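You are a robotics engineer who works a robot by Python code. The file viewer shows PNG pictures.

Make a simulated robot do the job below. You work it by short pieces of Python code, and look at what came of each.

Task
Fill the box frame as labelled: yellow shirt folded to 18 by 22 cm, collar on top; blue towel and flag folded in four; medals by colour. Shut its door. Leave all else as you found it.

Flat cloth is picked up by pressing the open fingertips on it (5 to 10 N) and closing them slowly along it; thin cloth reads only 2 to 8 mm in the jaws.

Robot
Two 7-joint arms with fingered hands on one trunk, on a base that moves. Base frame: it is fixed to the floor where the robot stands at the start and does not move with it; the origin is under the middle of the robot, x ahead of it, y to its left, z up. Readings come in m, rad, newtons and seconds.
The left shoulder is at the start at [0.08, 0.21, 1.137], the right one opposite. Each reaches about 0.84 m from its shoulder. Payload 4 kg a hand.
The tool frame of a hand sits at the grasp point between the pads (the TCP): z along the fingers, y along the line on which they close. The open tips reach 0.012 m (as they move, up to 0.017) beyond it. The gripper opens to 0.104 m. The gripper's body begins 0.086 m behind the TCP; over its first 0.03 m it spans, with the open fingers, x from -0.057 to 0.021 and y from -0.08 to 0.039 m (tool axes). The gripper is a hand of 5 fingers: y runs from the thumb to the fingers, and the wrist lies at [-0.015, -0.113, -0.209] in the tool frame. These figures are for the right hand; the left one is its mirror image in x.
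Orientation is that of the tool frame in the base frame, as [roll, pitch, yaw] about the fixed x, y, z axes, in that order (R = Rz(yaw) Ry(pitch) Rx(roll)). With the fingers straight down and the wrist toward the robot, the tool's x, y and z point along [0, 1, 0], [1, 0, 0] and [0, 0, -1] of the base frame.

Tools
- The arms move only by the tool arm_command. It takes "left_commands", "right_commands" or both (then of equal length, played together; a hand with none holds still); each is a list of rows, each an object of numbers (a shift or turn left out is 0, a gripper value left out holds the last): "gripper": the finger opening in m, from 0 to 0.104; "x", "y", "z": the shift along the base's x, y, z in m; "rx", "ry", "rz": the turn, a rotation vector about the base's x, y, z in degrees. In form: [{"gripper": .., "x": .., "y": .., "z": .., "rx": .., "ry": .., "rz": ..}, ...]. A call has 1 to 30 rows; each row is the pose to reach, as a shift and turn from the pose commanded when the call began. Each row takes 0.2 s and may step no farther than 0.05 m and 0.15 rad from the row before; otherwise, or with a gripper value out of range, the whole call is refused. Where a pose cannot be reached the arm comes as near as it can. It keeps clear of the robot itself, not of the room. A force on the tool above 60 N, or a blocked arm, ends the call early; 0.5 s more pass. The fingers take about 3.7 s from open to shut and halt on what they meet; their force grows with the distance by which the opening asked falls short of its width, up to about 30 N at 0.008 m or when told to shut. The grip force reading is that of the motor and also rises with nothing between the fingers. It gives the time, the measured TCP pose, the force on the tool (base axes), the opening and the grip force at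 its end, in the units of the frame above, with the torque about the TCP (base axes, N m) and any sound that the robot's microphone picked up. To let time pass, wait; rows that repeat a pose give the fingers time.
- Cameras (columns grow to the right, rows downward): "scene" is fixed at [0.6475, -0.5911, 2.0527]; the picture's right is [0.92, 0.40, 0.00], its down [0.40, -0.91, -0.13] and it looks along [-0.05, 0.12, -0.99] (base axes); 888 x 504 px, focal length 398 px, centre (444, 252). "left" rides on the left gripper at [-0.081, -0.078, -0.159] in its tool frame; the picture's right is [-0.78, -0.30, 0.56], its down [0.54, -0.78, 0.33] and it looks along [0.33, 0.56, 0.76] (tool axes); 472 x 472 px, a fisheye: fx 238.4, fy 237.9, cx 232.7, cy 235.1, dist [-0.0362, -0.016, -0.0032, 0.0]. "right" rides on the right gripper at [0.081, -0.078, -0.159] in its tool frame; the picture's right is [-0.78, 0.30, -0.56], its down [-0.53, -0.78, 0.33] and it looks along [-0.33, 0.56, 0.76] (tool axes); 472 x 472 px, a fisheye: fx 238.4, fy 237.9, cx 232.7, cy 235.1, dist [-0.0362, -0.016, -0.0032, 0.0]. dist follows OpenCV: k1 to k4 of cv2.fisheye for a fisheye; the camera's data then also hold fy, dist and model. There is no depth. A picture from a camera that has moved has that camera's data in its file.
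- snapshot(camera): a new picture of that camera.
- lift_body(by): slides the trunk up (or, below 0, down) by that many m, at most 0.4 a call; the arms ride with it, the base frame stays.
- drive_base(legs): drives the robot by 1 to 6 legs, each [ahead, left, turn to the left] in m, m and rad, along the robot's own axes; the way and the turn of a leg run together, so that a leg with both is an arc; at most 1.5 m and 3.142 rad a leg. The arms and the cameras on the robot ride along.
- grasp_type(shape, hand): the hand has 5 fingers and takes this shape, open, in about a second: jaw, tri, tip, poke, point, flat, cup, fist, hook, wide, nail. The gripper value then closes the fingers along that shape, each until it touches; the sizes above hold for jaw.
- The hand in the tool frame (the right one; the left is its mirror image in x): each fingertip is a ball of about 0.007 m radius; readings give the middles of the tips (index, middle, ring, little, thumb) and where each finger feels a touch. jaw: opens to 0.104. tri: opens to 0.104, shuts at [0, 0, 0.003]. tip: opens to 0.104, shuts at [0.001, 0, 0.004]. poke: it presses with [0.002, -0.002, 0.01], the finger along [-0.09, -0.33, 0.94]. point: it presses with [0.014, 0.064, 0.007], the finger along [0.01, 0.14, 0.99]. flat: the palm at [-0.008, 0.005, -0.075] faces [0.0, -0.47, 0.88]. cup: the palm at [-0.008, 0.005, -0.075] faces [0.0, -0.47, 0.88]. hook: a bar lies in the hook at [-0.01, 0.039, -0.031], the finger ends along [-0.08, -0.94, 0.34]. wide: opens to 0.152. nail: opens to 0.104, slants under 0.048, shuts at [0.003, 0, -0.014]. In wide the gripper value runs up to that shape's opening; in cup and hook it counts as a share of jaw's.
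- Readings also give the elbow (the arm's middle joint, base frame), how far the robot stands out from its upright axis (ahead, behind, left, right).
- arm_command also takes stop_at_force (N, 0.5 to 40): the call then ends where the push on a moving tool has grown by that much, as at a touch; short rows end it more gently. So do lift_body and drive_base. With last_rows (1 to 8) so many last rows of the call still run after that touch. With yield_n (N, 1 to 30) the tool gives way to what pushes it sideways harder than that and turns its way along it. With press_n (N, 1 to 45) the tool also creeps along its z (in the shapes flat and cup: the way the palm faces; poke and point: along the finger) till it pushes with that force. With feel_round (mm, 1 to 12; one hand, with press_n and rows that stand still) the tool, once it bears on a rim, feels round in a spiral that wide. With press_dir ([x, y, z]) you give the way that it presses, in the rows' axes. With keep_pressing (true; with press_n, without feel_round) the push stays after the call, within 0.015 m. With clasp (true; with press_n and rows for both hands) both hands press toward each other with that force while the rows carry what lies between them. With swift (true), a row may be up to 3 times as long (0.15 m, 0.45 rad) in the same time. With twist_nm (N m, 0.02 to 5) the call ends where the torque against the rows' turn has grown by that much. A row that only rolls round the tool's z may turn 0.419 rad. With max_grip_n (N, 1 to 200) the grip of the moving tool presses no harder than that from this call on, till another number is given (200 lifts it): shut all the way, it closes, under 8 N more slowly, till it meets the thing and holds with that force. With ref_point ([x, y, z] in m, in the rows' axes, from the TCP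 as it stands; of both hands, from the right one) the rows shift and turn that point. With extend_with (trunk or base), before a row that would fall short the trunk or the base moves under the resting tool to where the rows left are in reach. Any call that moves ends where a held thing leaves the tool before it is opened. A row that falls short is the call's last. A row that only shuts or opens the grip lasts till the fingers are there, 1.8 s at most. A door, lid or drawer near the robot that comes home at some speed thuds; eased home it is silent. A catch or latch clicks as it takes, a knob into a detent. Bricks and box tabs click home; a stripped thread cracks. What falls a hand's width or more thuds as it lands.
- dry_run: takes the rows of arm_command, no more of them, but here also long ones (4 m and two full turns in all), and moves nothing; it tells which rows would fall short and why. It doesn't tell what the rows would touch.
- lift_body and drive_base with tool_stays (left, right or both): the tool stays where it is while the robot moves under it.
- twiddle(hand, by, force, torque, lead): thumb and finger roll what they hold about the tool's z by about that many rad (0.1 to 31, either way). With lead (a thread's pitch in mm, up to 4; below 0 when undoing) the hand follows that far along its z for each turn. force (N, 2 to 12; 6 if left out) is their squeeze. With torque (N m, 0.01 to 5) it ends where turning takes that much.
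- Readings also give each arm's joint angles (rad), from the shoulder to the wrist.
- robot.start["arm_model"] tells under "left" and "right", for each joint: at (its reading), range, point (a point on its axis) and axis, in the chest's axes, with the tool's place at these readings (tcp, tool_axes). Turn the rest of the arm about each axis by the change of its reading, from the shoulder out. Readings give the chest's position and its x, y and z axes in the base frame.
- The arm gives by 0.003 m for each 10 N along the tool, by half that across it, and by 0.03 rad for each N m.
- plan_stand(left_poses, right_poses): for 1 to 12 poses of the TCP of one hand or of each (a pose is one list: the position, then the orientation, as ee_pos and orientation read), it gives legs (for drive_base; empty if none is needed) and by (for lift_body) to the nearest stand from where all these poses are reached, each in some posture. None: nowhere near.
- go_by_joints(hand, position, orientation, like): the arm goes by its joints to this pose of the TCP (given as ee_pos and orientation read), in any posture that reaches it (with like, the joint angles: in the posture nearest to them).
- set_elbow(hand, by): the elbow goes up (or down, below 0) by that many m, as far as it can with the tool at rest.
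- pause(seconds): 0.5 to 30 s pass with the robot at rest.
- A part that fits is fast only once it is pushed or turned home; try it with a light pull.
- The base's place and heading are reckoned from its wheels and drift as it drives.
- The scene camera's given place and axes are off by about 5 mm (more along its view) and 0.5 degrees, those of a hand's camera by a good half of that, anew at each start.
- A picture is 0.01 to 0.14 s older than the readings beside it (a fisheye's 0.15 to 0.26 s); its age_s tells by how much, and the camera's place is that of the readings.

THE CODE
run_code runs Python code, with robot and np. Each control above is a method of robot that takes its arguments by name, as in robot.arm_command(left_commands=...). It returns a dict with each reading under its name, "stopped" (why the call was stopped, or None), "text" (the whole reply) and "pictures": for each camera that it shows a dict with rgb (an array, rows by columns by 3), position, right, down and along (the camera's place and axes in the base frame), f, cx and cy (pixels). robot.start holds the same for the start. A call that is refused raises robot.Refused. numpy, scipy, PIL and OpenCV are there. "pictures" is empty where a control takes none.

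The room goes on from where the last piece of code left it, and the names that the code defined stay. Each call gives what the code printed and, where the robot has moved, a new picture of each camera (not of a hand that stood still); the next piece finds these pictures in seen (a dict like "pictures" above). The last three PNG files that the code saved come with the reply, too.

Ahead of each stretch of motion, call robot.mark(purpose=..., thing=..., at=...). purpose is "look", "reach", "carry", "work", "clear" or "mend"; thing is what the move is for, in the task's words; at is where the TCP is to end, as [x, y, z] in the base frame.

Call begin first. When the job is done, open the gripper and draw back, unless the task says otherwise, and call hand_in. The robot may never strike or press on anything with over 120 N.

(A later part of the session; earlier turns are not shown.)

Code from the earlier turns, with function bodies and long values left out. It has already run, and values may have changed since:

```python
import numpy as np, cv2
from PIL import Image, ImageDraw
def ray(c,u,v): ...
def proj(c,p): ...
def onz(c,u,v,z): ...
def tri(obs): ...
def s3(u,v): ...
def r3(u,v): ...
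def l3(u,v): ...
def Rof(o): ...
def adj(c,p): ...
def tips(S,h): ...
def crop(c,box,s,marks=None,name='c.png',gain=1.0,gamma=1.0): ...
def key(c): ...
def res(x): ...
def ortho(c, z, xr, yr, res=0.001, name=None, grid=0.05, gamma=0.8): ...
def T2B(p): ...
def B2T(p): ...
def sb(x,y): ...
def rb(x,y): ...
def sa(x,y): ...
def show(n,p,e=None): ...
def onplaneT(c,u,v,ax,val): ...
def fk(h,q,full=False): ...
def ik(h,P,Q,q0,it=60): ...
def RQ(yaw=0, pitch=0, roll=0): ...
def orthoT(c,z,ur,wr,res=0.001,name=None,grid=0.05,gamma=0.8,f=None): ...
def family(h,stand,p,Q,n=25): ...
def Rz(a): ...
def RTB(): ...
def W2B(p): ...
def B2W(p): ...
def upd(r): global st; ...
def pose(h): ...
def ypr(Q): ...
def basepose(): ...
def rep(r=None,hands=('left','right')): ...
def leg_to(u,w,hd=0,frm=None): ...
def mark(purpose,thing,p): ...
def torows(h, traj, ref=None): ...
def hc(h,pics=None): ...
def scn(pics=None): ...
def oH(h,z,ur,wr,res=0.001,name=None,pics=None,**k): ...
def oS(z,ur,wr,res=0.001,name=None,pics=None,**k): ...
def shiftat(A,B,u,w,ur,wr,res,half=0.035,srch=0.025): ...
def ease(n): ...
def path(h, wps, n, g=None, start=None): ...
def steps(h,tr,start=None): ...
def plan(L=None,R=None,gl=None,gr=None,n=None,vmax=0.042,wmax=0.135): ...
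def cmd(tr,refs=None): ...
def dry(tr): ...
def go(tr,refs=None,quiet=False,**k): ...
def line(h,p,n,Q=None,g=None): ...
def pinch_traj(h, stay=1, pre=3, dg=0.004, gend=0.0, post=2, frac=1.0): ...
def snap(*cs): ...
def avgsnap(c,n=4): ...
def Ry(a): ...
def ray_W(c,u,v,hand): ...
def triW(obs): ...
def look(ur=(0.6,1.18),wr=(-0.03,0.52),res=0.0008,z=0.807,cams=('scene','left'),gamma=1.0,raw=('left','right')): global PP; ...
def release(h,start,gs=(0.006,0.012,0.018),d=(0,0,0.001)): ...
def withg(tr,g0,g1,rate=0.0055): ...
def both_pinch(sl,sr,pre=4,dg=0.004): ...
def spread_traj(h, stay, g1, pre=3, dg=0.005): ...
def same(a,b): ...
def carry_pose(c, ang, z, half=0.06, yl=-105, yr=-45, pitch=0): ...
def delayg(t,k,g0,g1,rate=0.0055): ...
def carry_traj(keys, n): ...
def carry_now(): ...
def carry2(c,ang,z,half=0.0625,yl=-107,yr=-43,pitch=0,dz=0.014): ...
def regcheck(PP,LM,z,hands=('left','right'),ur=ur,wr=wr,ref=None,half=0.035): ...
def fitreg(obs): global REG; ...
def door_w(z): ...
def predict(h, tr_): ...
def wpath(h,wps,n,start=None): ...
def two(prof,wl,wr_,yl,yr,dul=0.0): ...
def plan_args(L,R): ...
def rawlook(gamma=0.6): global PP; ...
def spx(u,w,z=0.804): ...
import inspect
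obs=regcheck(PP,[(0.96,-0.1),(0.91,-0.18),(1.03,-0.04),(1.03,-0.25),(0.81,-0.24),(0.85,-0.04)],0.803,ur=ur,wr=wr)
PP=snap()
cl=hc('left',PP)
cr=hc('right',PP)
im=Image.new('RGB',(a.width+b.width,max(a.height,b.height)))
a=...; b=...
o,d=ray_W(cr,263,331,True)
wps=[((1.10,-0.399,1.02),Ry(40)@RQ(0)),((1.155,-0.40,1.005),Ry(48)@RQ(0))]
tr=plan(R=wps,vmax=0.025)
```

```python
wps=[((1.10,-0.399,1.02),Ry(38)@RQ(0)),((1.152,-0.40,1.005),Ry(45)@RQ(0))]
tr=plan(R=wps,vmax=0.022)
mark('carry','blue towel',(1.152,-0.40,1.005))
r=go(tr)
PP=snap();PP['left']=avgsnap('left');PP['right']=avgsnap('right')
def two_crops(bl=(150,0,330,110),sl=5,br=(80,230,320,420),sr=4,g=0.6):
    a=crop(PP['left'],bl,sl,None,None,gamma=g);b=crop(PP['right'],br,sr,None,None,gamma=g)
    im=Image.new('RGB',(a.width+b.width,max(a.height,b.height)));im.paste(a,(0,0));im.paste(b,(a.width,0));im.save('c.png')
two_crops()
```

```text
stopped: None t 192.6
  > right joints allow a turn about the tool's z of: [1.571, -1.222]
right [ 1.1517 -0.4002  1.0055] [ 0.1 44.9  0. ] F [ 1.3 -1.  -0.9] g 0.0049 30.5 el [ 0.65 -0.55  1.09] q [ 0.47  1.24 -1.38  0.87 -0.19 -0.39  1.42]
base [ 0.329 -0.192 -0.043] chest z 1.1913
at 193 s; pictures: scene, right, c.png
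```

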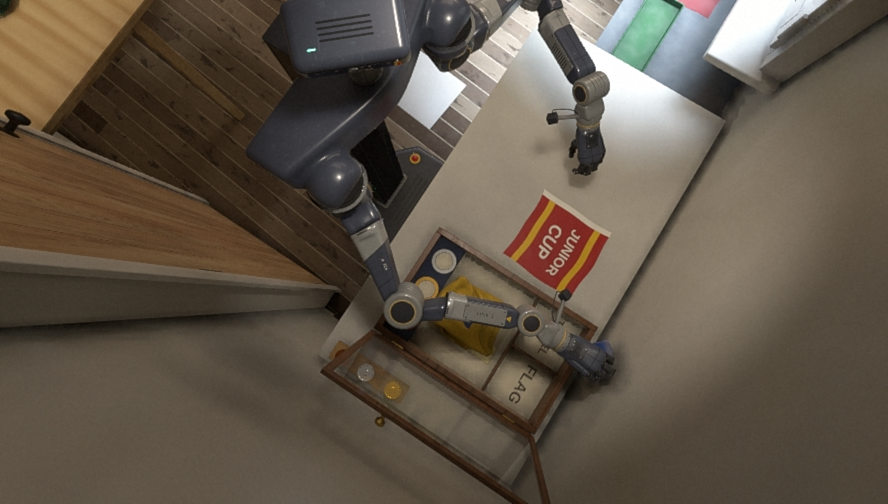

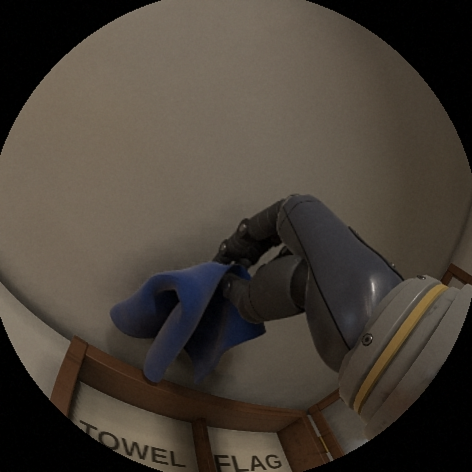

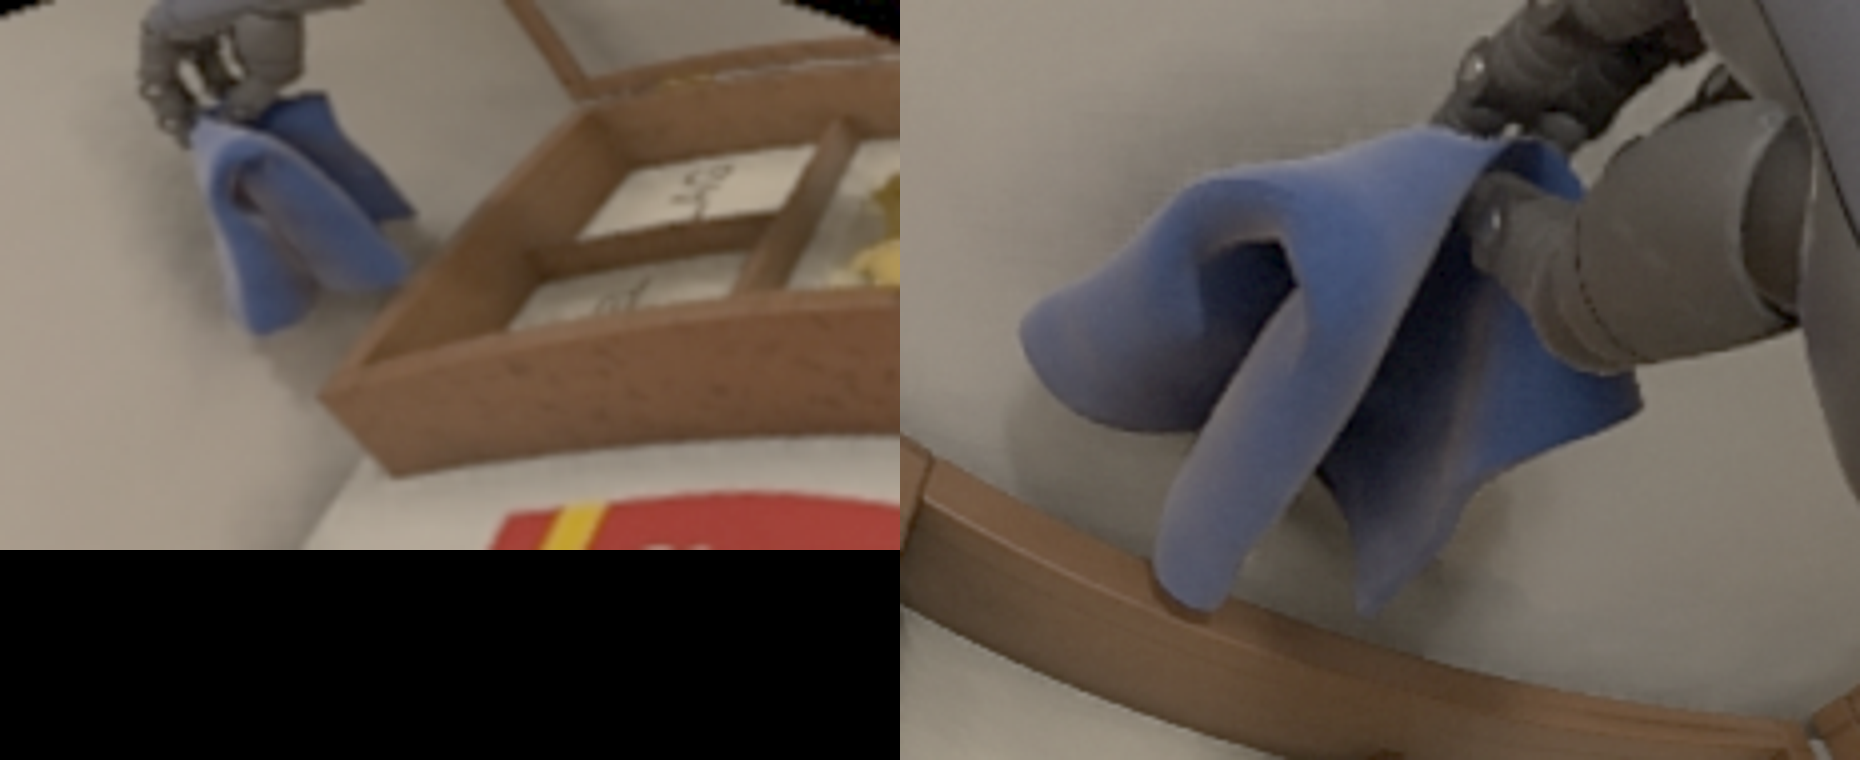

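```python
cl=hc('left',PP);cr=hc('right',PP)
for a,b in [((230.5,54.5),(153.2,380.7)),((232.5,42.1),(197,382.5)),((214.5,18.5),(265,330.5)),((200.5,65.5),(110,313)),((212.5,59),(150,337)),((199,32),(176,289))]:
    print(triW([(cl,*a),(cr,*b)]))
```

```text
(array([ 1.1333, -0.4011,  0.8751]), [0.0015, 0.0015])
(array([ 1.135 , -0.4417,  0.8954]), [0.001, 0.001])
(array([ 1.1414, -0.4599,  0.9845]), [0.0006, 0.0006])
(array([ 1.1733, -0.3345,  0.9015]), [0.0022, 0.0022])
(array([ 1.1856, -0.3893,  0.8849]), [0.0001, 0.0001])
(array([ 1.1276, -0.3644,  0.9865]), [0.0022, 0.0022])
at 193 s; pictures: none, as the robot has not moved
```

```python
w_=-0.40
wps=[((1.158,w_,0.998),Ry(57)@RQ(0)),((1.156,w_,0.955),Ry(57)@RQ(0)),((1.125,w_,0.918),Ry(52)@RQ(0)),((1.09,w_,0.90),Ry(47)@RQ(0)),((1.055,w_,0.89),Ry(42)@RQ(0))]
tr=plan(R=wps,vmax=0.014)
print(len(tr['right']),robot.dry_run(**cmd(tr))['text'].split('\n')[0])
P_=predict('right',tr['right'])
print([ (x[0].round(2).tolist(),x[1].round(2).tolist()) for x in P_[::4]])
mark('carry','blue towel',(1.055,w_,0.89))
r=go(tr)
PP=snap();PP['left']=avgsnap('left');PP['right']=avgsnap('right')
two_crops((170,0,350,110),5,(80,180,320,400),4)
crop(PP['scene'],(500,290,630,420),7,None,'s.png',gamma=0.7)
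```

```text
25 every row is in reach
[([0.65, -0.54, 1.08], [0.92, -0.42, 1.07]), ([0.64, -0.52, 1.04], [0.92, -0.42, 1.04]), ([0.63, -0.5, 1.02], [0.92, -0.42, 1.0]), ([0.63, -0.5, 1.01], [0.91, -0.42, 0.97]), ([0.59, -0.5, 0.98], [0.88, -0.42, 0.96]), ([0.57, -0.53, 0.97], [0.85, -0.42, 0.96]), ([0.56, -0.55, 0.98], [0.83, -0.42, 0.97])]
stopped: None t 198.1
  > right joints allow a turn about the tool's z of: [2.793, -5.585]
right [ 1.0549 -0.4001  0.8894] [-0.2 42.  -0.2] F [ 2.5 -2.  -0.1] g 0.0047 30.2 el [ 0.56 -0.55  0.98] q [ 0.68  0.82 -1.31  1.18 -0.52 -0.44  1.37]
base [ 0.329 -0.192 -0.043] chest z 1.1916
at 198 s; pictures: scene, right, c.png, s.png
```

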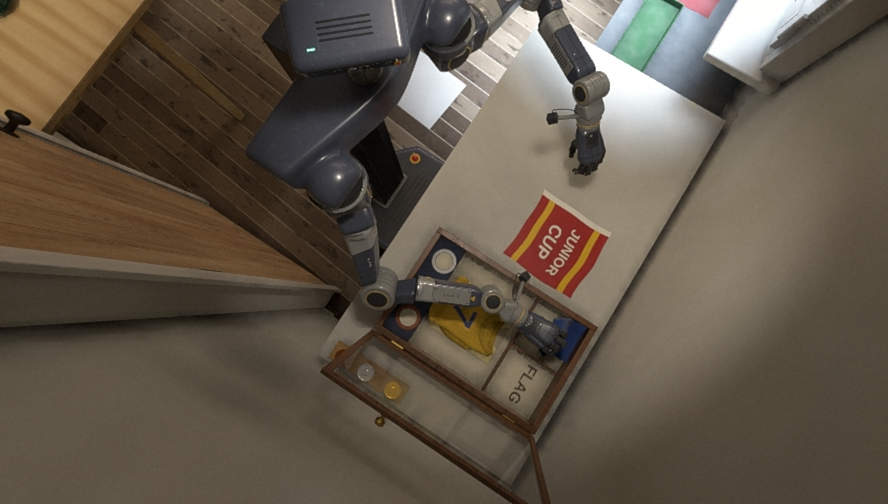

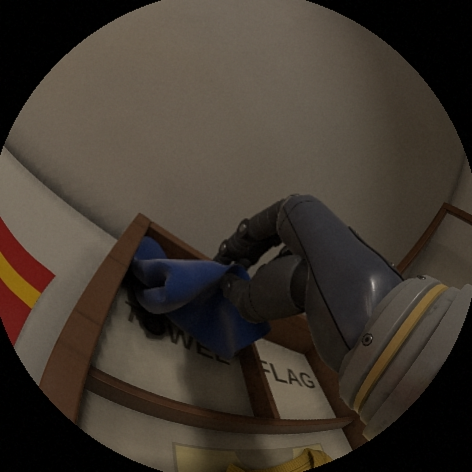

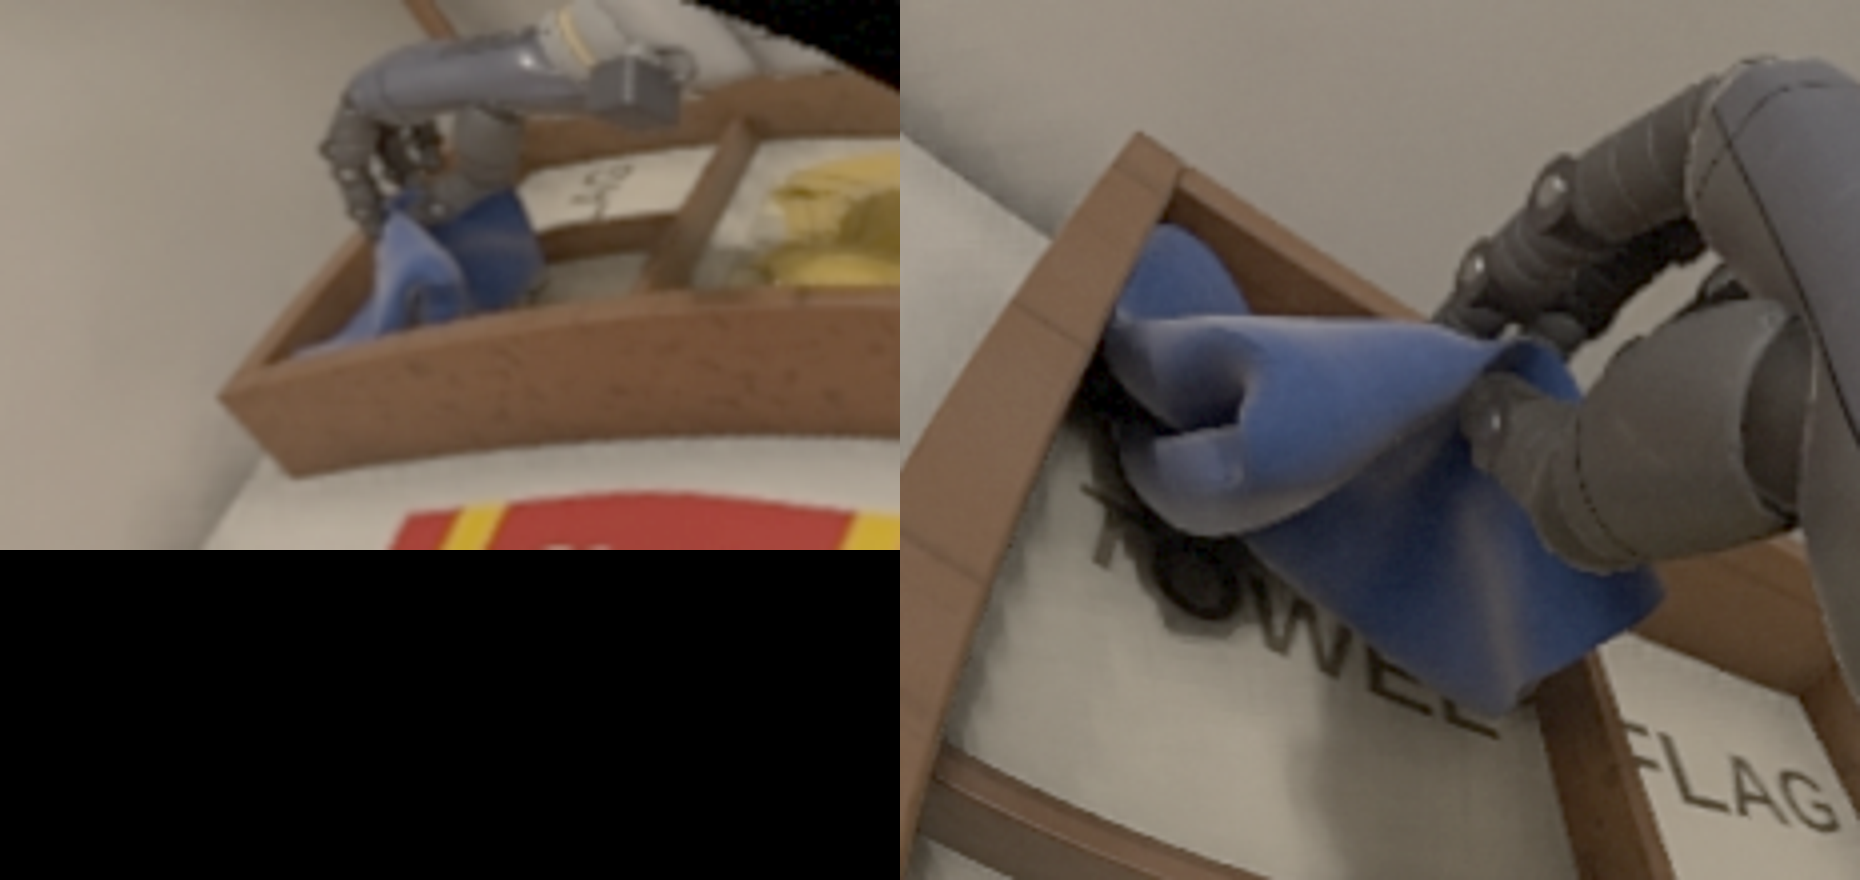

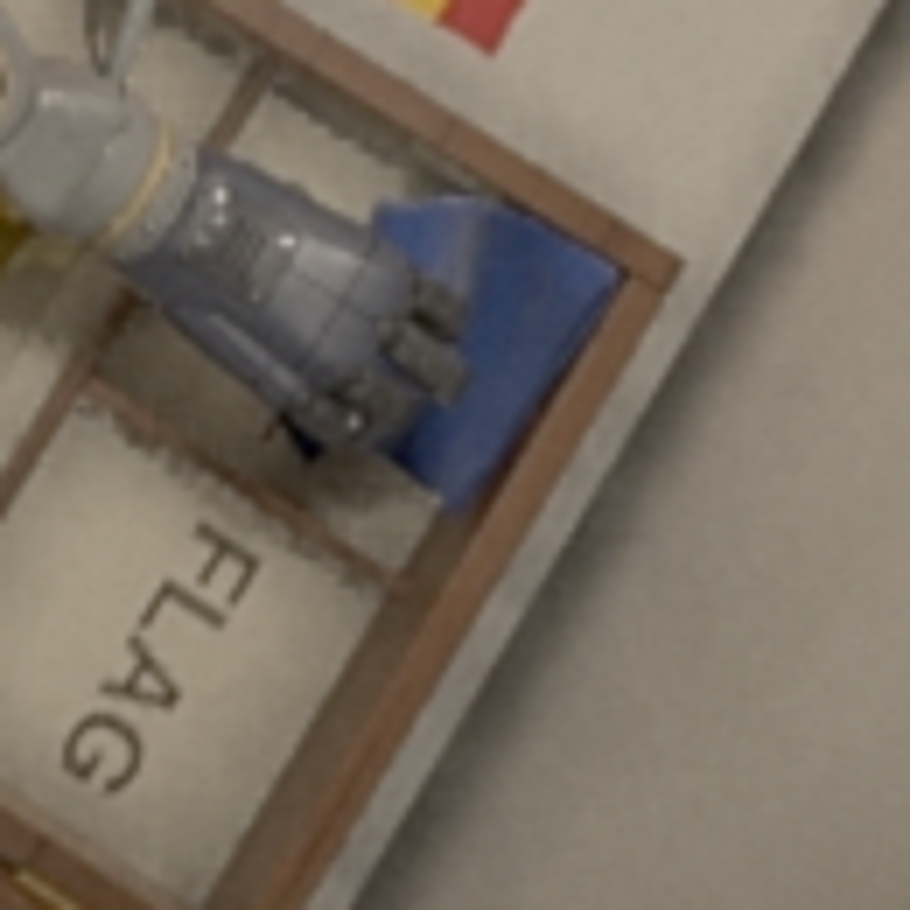

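```python
w_=-0.403
wps=[((1.028,-0.401,0.868),Ry(35)@RQ(0)),((1.005,w_,0.848),Ry(25)@RQ(0)),((0.993,w_,0.838),Ry(16)@RQ(0))]
tr=plan(R=wps,vmax=0.012,wmax=0.07)
print(len(tr['right']),robot.dry_run(**cmd(tr))['text'].split('\n')[0])
P_=predict('right',tr['right'])
print([ (x[0].round(2).tolist(),x[1].round(2).tolist()) for x in P_[::3]])
mark('carry','blue towel',(0.993,w_,0.838))
r=go(tr)
PP=snap();PP['left']=avgsnap('left');PP['right']=avgsnap('right')
two_crops((190,0,370,110),5,(80,130,320,370),4)
crop(PP['scene'],(490,280,620,410),7,None,'s.png',gamma=0.7)
```

```text
10 every row is in reach
[([0.56, -0.55, 0.99], [0.83, -0.41, 0.97]), ([0.56, -0.58, 1.0], [0.81, -0.42, 0.98]), ([0.57, -0.59, 1.03], [0.82, -0.42, 0.99]), ([0.59, -0.6, 1.06], [0.83, -0.42, 1.01])]
stopped: None t 200.8
  > right joints allow a turn about the tool's z of: [2.094, -0.349]
right [ 0.9927 -0.4034  0.8384] [-0. 16. -0.] F [ 3.3  0.1 -0.7] g 0.0039 30.0 el [ 0.59 -0.6   1.06] q [ 0.76  1.09 -1.63  1.29  0.36 -0.7   1.01]
base [ 0.329 -0.192 -0.043] chest z 1.192
at 201 s; pictures: scene, right, c.png, s.png
```

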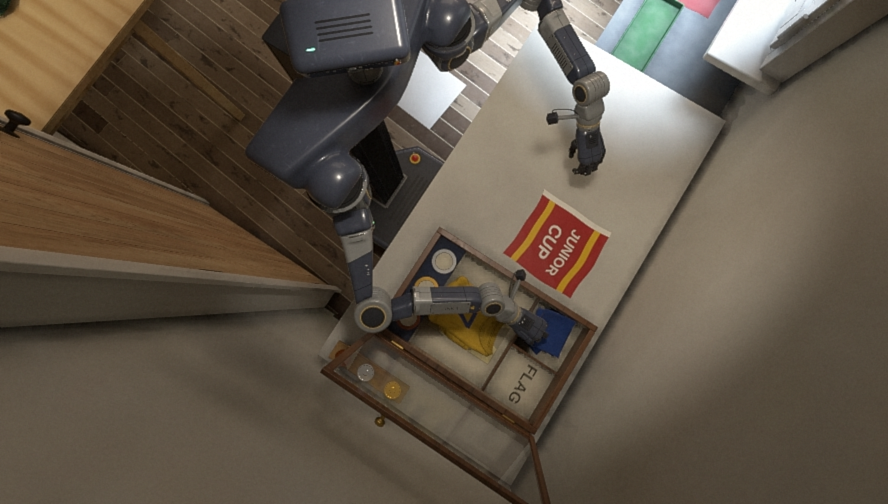

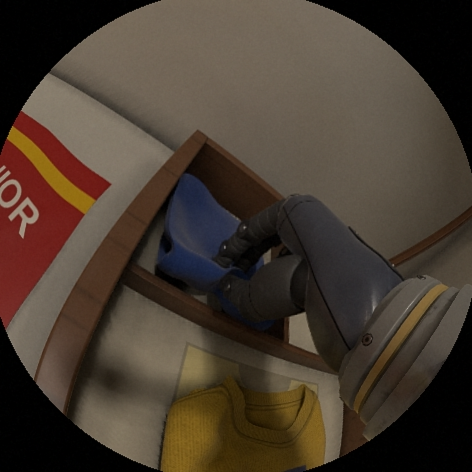

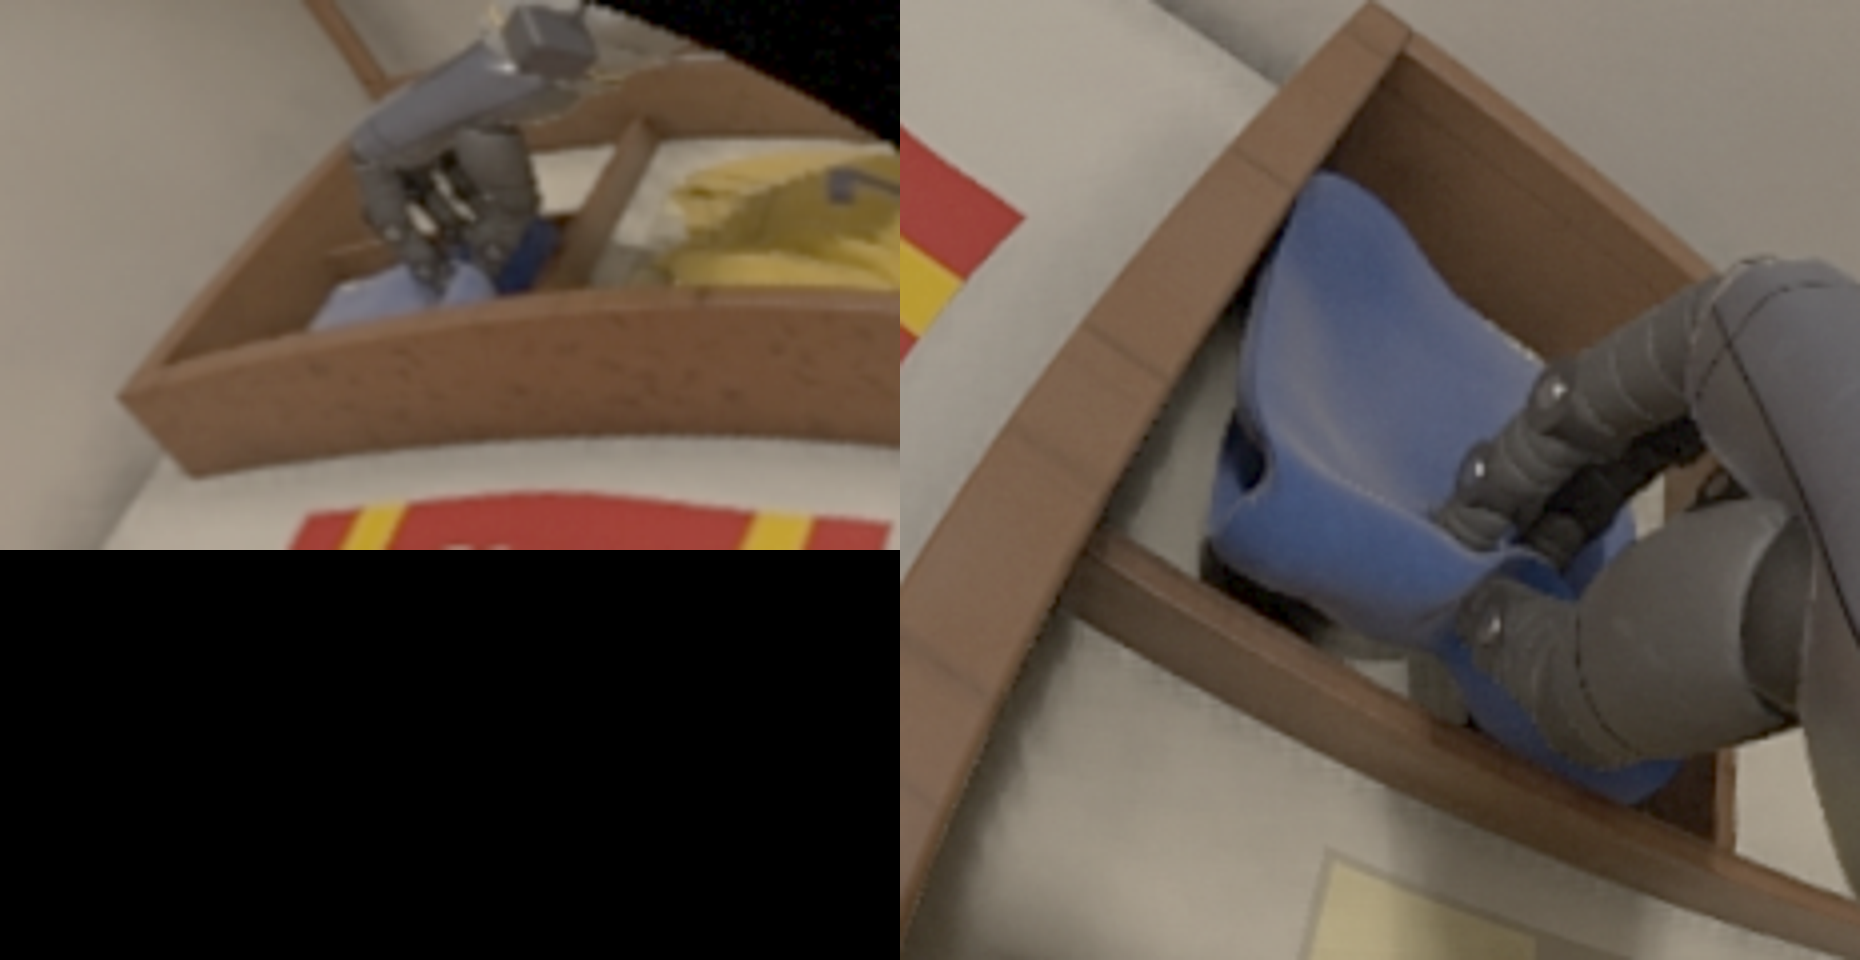

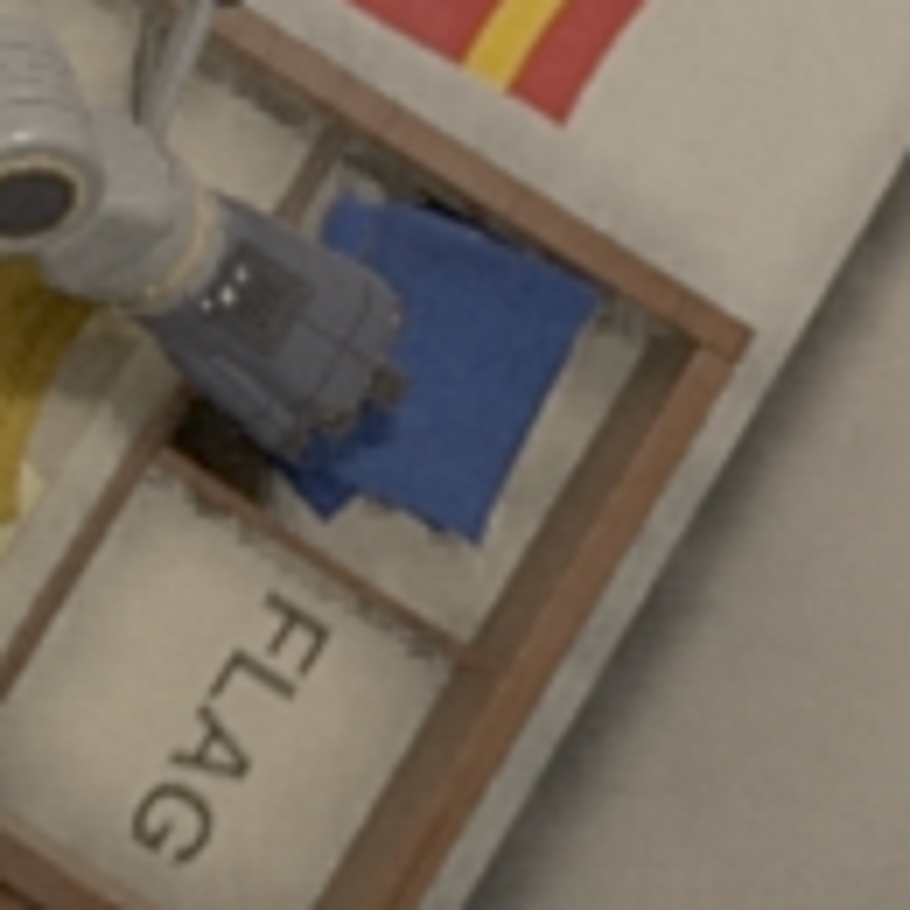

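```python
PP['scene']=avgsnap('scene',6)
ur=(0.93,1.17);wr=(-0.53,-0.29)
a=oS(0.818,ur,wr,0.0003,pics=PP)[0];b=oH('right',0.822,ur,wr,0.0003,pics=PP)[0]
g=lambda im,gm=0.65:(255*(np.array(im)/255.)**gm).astype(np.uint8)
Image.fromarray(np.hstack([g(a),g(b)])).save('o.png')
```

```text
at 201 s; pictures: o.png
```

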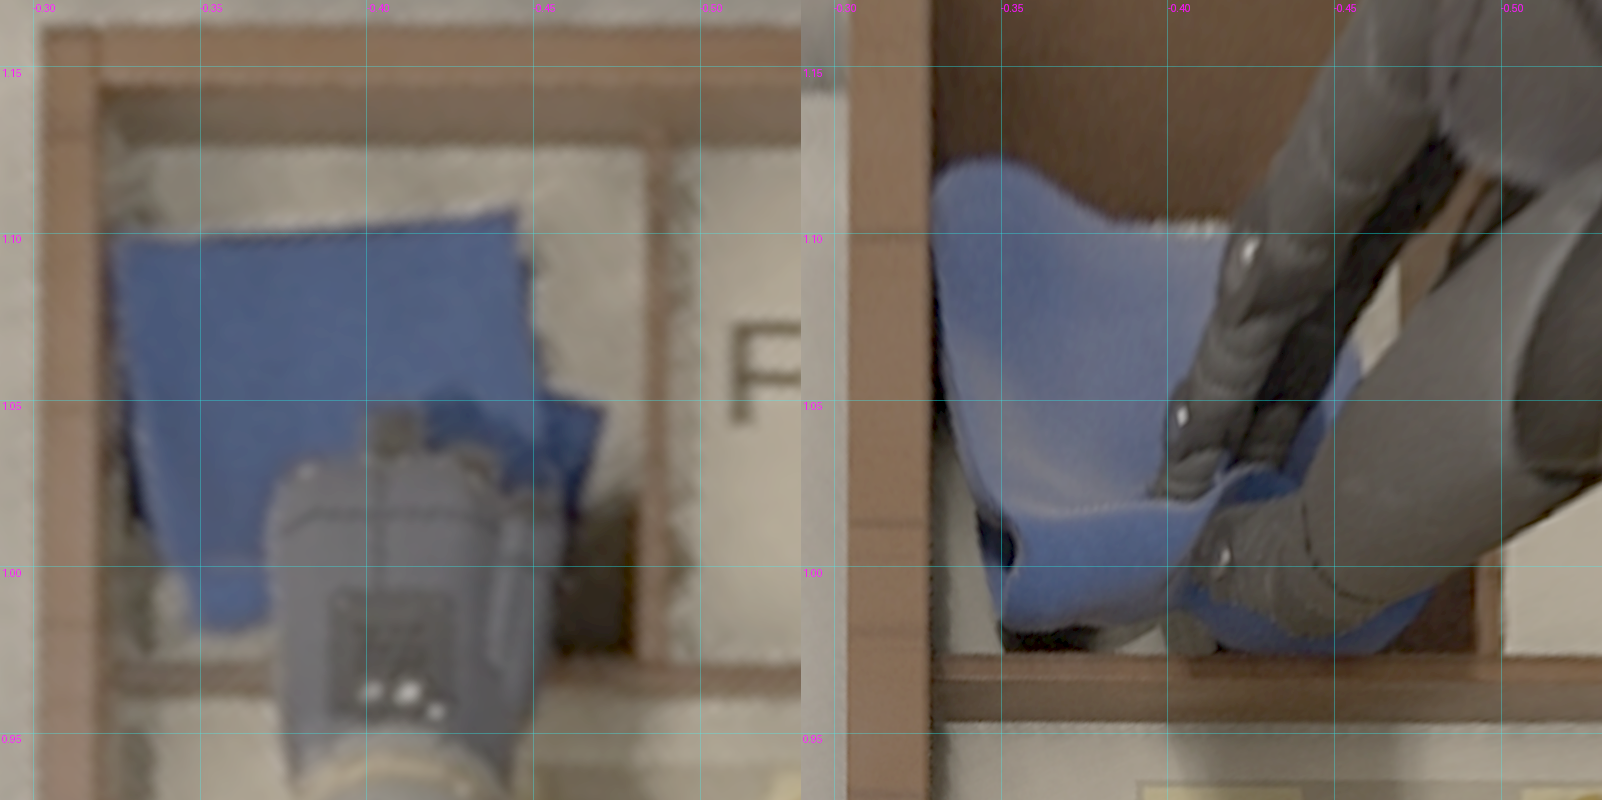

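```python
w_=-0.411
wps=[((1.015,-0.406,0.89),Ry(26)@RQ(0)),((1.062,w_,0.937),Ry(38)@RQ(0)),((1.105,w_,0.949),Ry(47)@RQ(0)),((1.128,w_,0.942),Ry(52)@RQ(0))]
tr=plan(R=wps,vmax=0.02,wmax=0.09)
print(len(tr['right']),robot.dry_run(**cmd(tr))['text'].split('\n')[0])
mark('mend','blue towel',(1.128,w_,0.942))
r=go(tr)
PP=snap();PP['left']=avgsnap('left');PP['right']=avgsnap('right')
two_crops((160,0,340,110),5,(80,220,320,430),4)
crop(PP['scene'],(510,290,640,420),7,None,'s.png',gamma=0.7)
```

```text
14 every row is in reach
stopped: None t 204.1
  > right joints allow a turn about the tool's z of: [2.094, -1.745]
right [ 1.1293 -0.4103  0.9403] [ 0.1 52.   0.3] F [ 1.  -1.7 -1.4] g 0.0031 30.0 el [ 0.6  -0.49  0.98] q [ 0.36  0.82 -0.75  0.86 -1.21 -0.17  1.74]
base [ 0.329 -0.192 -0.043] chest z 1.1917
at 204 s; pictures: scene, right, c.png, s.png
```

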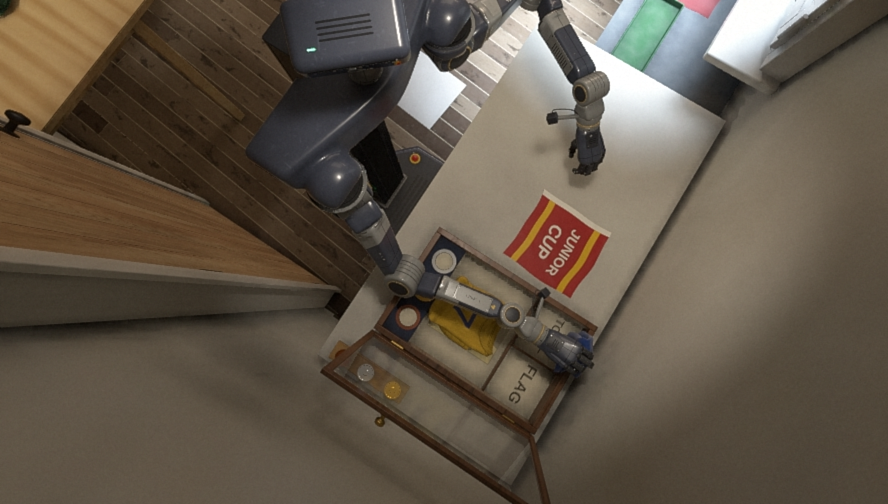

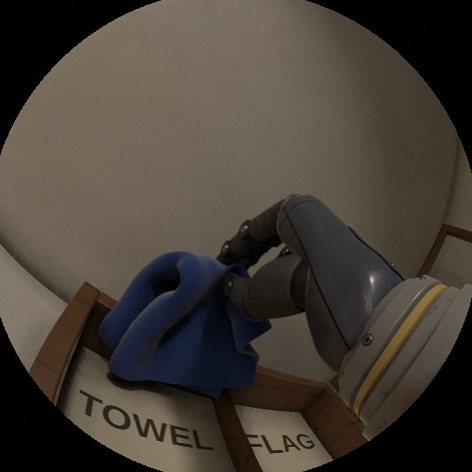

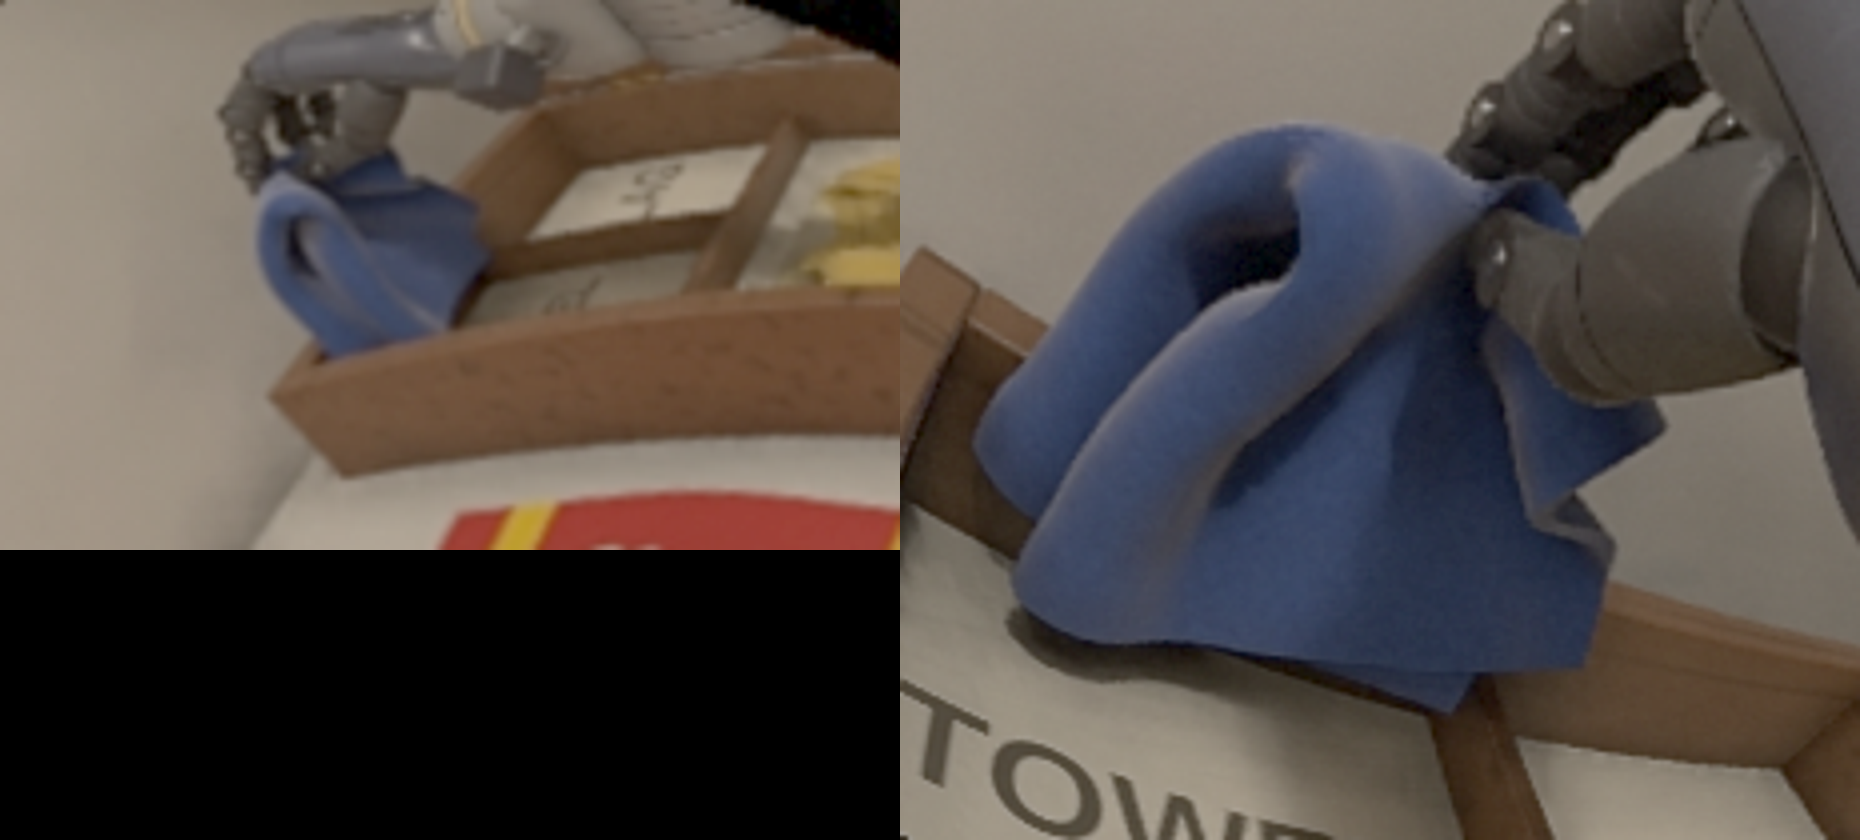

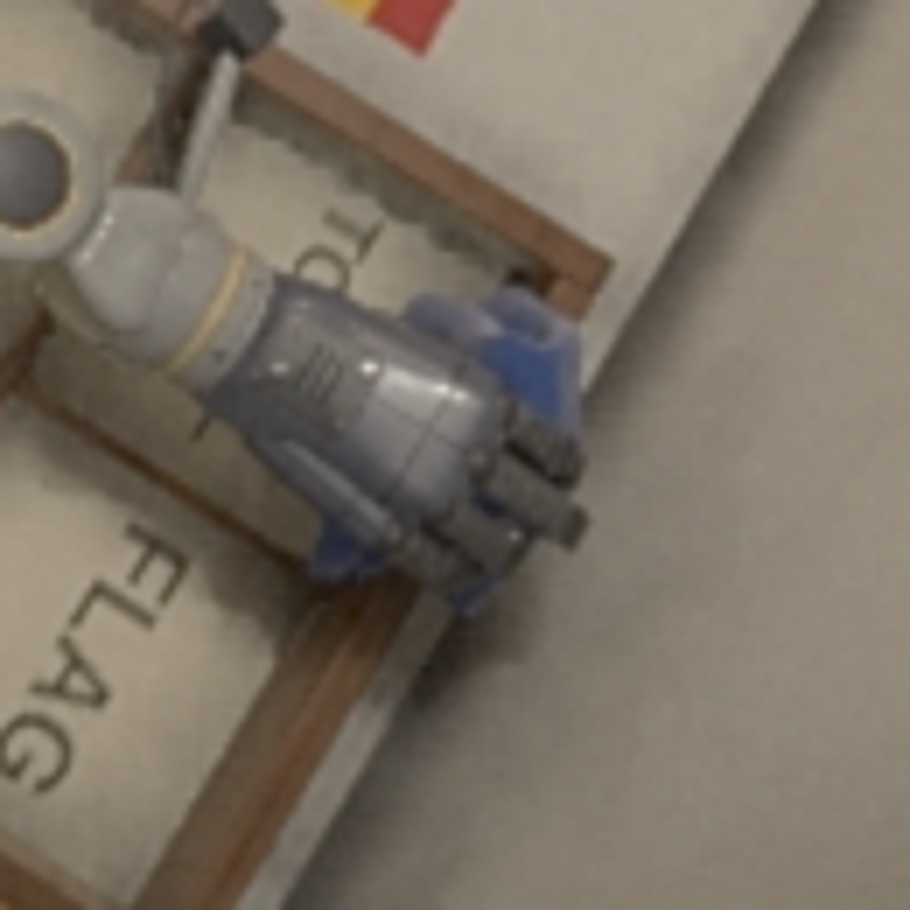

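```python
rep()
cl=hc('left',PP);cr=hc('right',PP)
for a,b in [((257.5,51.1),(250.7,385.7)),((255.5,41.5),(258,356)),((238.5,30.5),(271,326))]:
    print(triW([(cl,*a),(cr,*b)]))
for nm,(x,y) in {'thumb left low':(1030,615),'thumb low':(1100,643),'thumb mid':(1300,660),'finger right':(1450,712),'finger left':(1030,515)}.items():
    o,d=ray_W(cr,80+(x-900)/4-.5,220+y/4-.5,True)
    print(nm,[(o+d*(z-o[2])/d[2]).round(3) for z in (0.813,0.825,0.84)])
```

```text
left [0.8315 0.0597 0.9149] [-39.3   0.1  -0.2] F [-0.3 -0.8  1. ] g 0.0291 0.1 el [0.49 0.3  1.14] q [ 1.2   1.39 -1.65  1.68  1.53 -0.88 -0.26]
right [ 1.1293 -0.4103  0.9403] [ 0.1 52.   0.3] F [ 1.  -1.7 -1.4] g 0.0031 30.0 el [ 0.6  -0.49  0.98] q [ 0.36  0.82 -0.75  0.86 -1.21 -0.17  1.74]
base [ 0.329 -0.192 -0.043] chest z 1.1917
(array([ 1.2316, -0.6282,  0.7606]), [0.0037, 0.0037])
(array([ 1.1056, -0.4763,  0.8791]), [0.0178, 0.0178])
(array([ 1.1091, -0.4614,  0.9243]), [0.0053, 0.0053])
thumb left low [array([ 1.107, -0.367,  0.813]), array([ 1.096, -0.365,  0.825]), array([ 1.082, -0.361,  0.84 ])]
thumb low [array([ 1.108, -0.385,  0.813]), array([ 1.097, -0.381,  0.825]), array([ 1.083, -0.376,  0.84 ])]
thumb mid [array([ 1.13 , -0.441,  0.813]), array([ 1.118, -0.433,  0.825]), array([ 1.102, -0.423,  0.84 ])]
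finger right [array([ 1.127, -0.489,  0.813]), array([ 1.114, -0.478,  0.825]), array([ 1.099, -0.463,  0.84 ])]
finger left [array([ 1.142, -0.362,  0.813]), array([ 1.128, -0.36 ,  0.825]), array([ 1.111, -0.357,  0.84 ])]
at 204 s; pictures: none, as the robot has not moved
```

```python
PP['scene']=avgsnap('scene',6);cs=scn(PP)
print(triW([(cs,553.8,371.2),(cr,250.7,385.7),(cl,257.5,51.1)]))
print(triW([(cs,553.8,371.2),(cr,258,356),(cl,255.5,41.5)]))
print(triW([(cs,576.5,377),(cr,271,326)]),triW([(cs,576.5,377),(cl,238.5,30.5)]))
a=crop(PP['left'],(205,15,270,75),14,None,None,gamma=0.6);b=crop(PP['right'],(190,255,290,405),6,None,None,gamma=0.5)
im=Image.new('RGB',(a.width+b.width,max(a.height,b.height)));im.paste(a,(0,0));im.paste(b,(a.width,0));im.save('c.png')
crop(PP['scene'],(540,320,610,390),12,None,'s.png',gamma=0.6)
```

```text
(array([ 1.1135, -0.4882,  0.8416]), [0.0036, 0.0184, 0.0166])
(array([ 1.1056, -0.4814,  0.8768]), [0.0069, 0.0199, 0.0161])
(array([ 1.1368, -0.472 ,  0.9255]), [0.0099, 0.0099]) (array([ 1.1342, -0.4724,  0.9177]), [0.0143, 0.0143])
at 204 s; pictures: c.png, s.png
```

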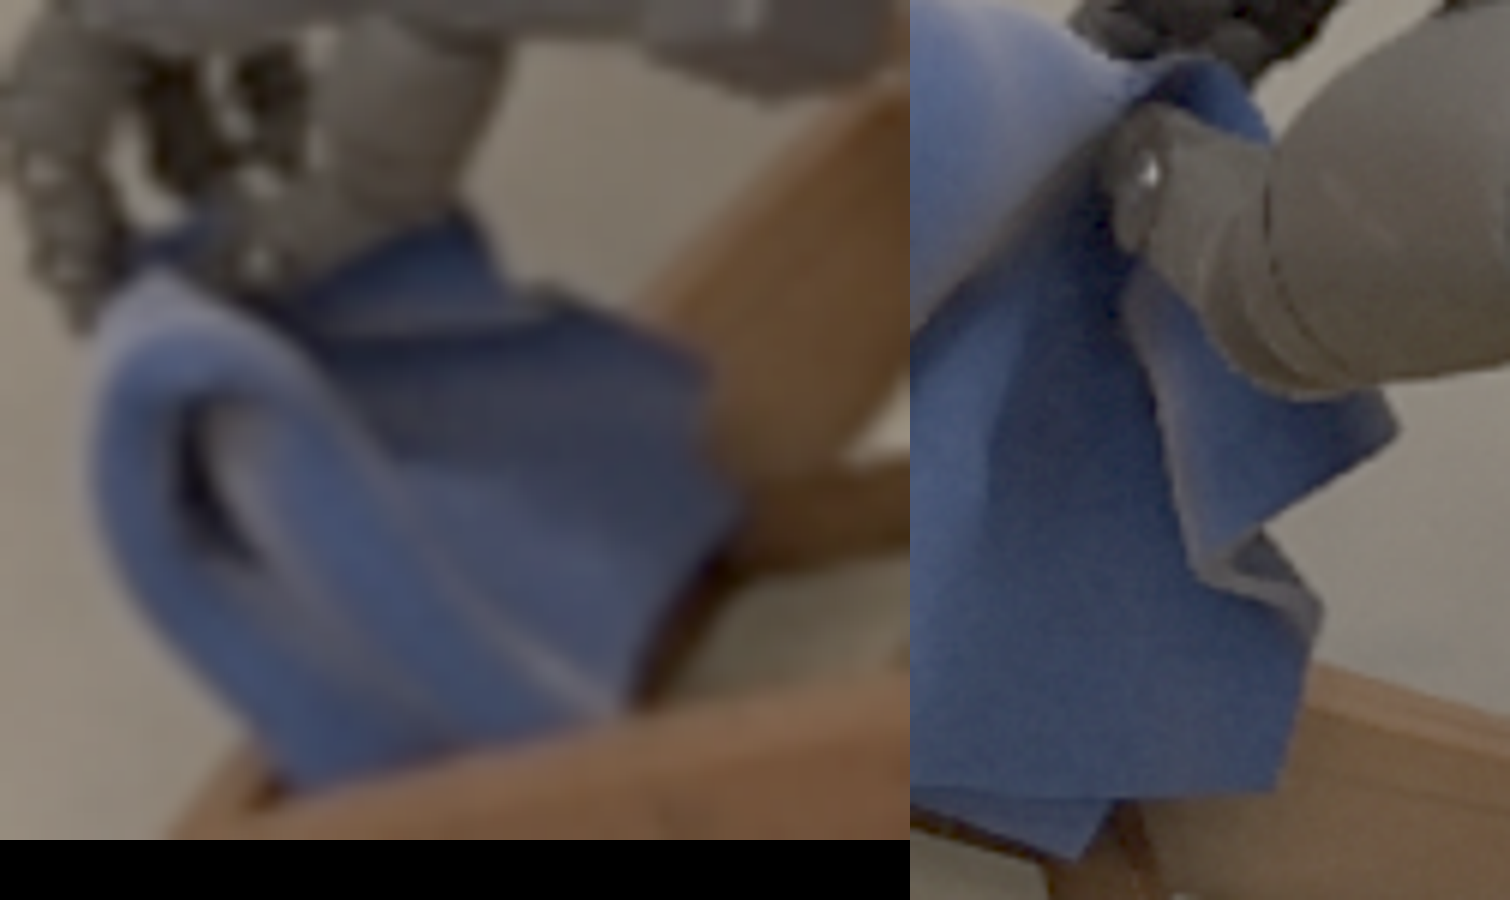

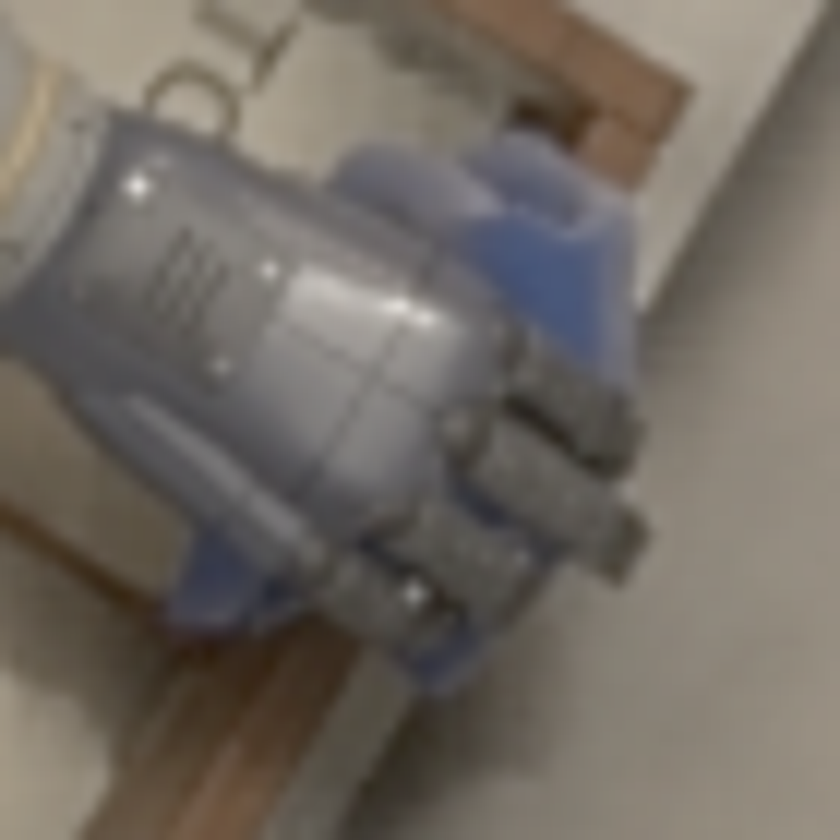

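```python
wps=[((1.113,-0.405,0.932),Ry(51)@RQ(0)),((1.09,-0.404,0.915),Ry(47)@RQ(0)),((1.055,-0.406,0.893),Ry(39)@RQ(0)),((1.02,-0.409,0.866),Ry(29)@RQ(0)),((0.998,-0.412,0.847),Ry(20)@RQ(0)),((0.989,-0.413,0.839),Ry(16)@RQ(0))]
tr=plan(R=wps,vmax=0.014,wmax=0.07)
print(len(tr['right']),robot.dry_run(**cmd(tr))['text'].split('\n')[0])
P_=predict('right',tr['right'])
print([ (x[0].round(2).tolist(),x[1].round(2).tolist()) for x in P_[::3]])
mark('carry','blue towel',(0.989,-0.413,0.839))
r=go(tr)
def boxlook(ur=(0.93,1.17),wr=(-0.53,-0.29),res=0.0003,h='right',zs=0.818,zh=0.822):
    global PP
    PP=snap();PP['scene']=avgsnap('scene',5);PP[h]=avgsnap(h,3)
    a=oS(zs,ur,wr,res,pics=PP)[0];b=oH(h,zh,ur,wr,res,pics=PP)[0]
    g=lambda im,gm=0.65:(255*(np.array(im)/255.)**gm).astype(np.uint8)
    Image.fromarray(np.hstack([g(a),g(b)])).save('o.png')
boxlook()
two_crops((190,0,370,110),5,(80,130,320,370),4)
```

```text
19 every row is in reach
[([0.6, -0.49, 0.98], [0.89, -0.42, 0.98]), ([0.58, -0.5, 0.97], [0.87, -0.42, 0.98]), ([0.57, -0.53, 0.98], [0.85, -0.42, 0.98]), ([0.56, -0.56, 1.0], [0.83, -0.42, 0.99]), ([0.56, -0.58, 1.01], [0.82, -0.42, 1.0]), ([0.57, -0.59, 1.03], [0.82, -0.43, 1.0]), ([0.58, -0.6, 1.04], [0.82, -0.43, 1.01])]
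stopped: None t 208.5
  > right joints allow a turn about the tool's z of: [2.094, -0.349]
right [ 0.9882 -0.413   0.8405] [ 0.1 16.  -0.2] F [ 1.  -0.6  0.8] g 0.0031 30.1 el [ 0.57 -0.6   1.04] q [ 0.79  1.03 -1.56  1.31  0.36 -0.72  0.9 ]
base [ 0.329 -0.192 -0.043] chest z 1.1922
at 208 s; pictures: scene, right, o.png, c.png
```

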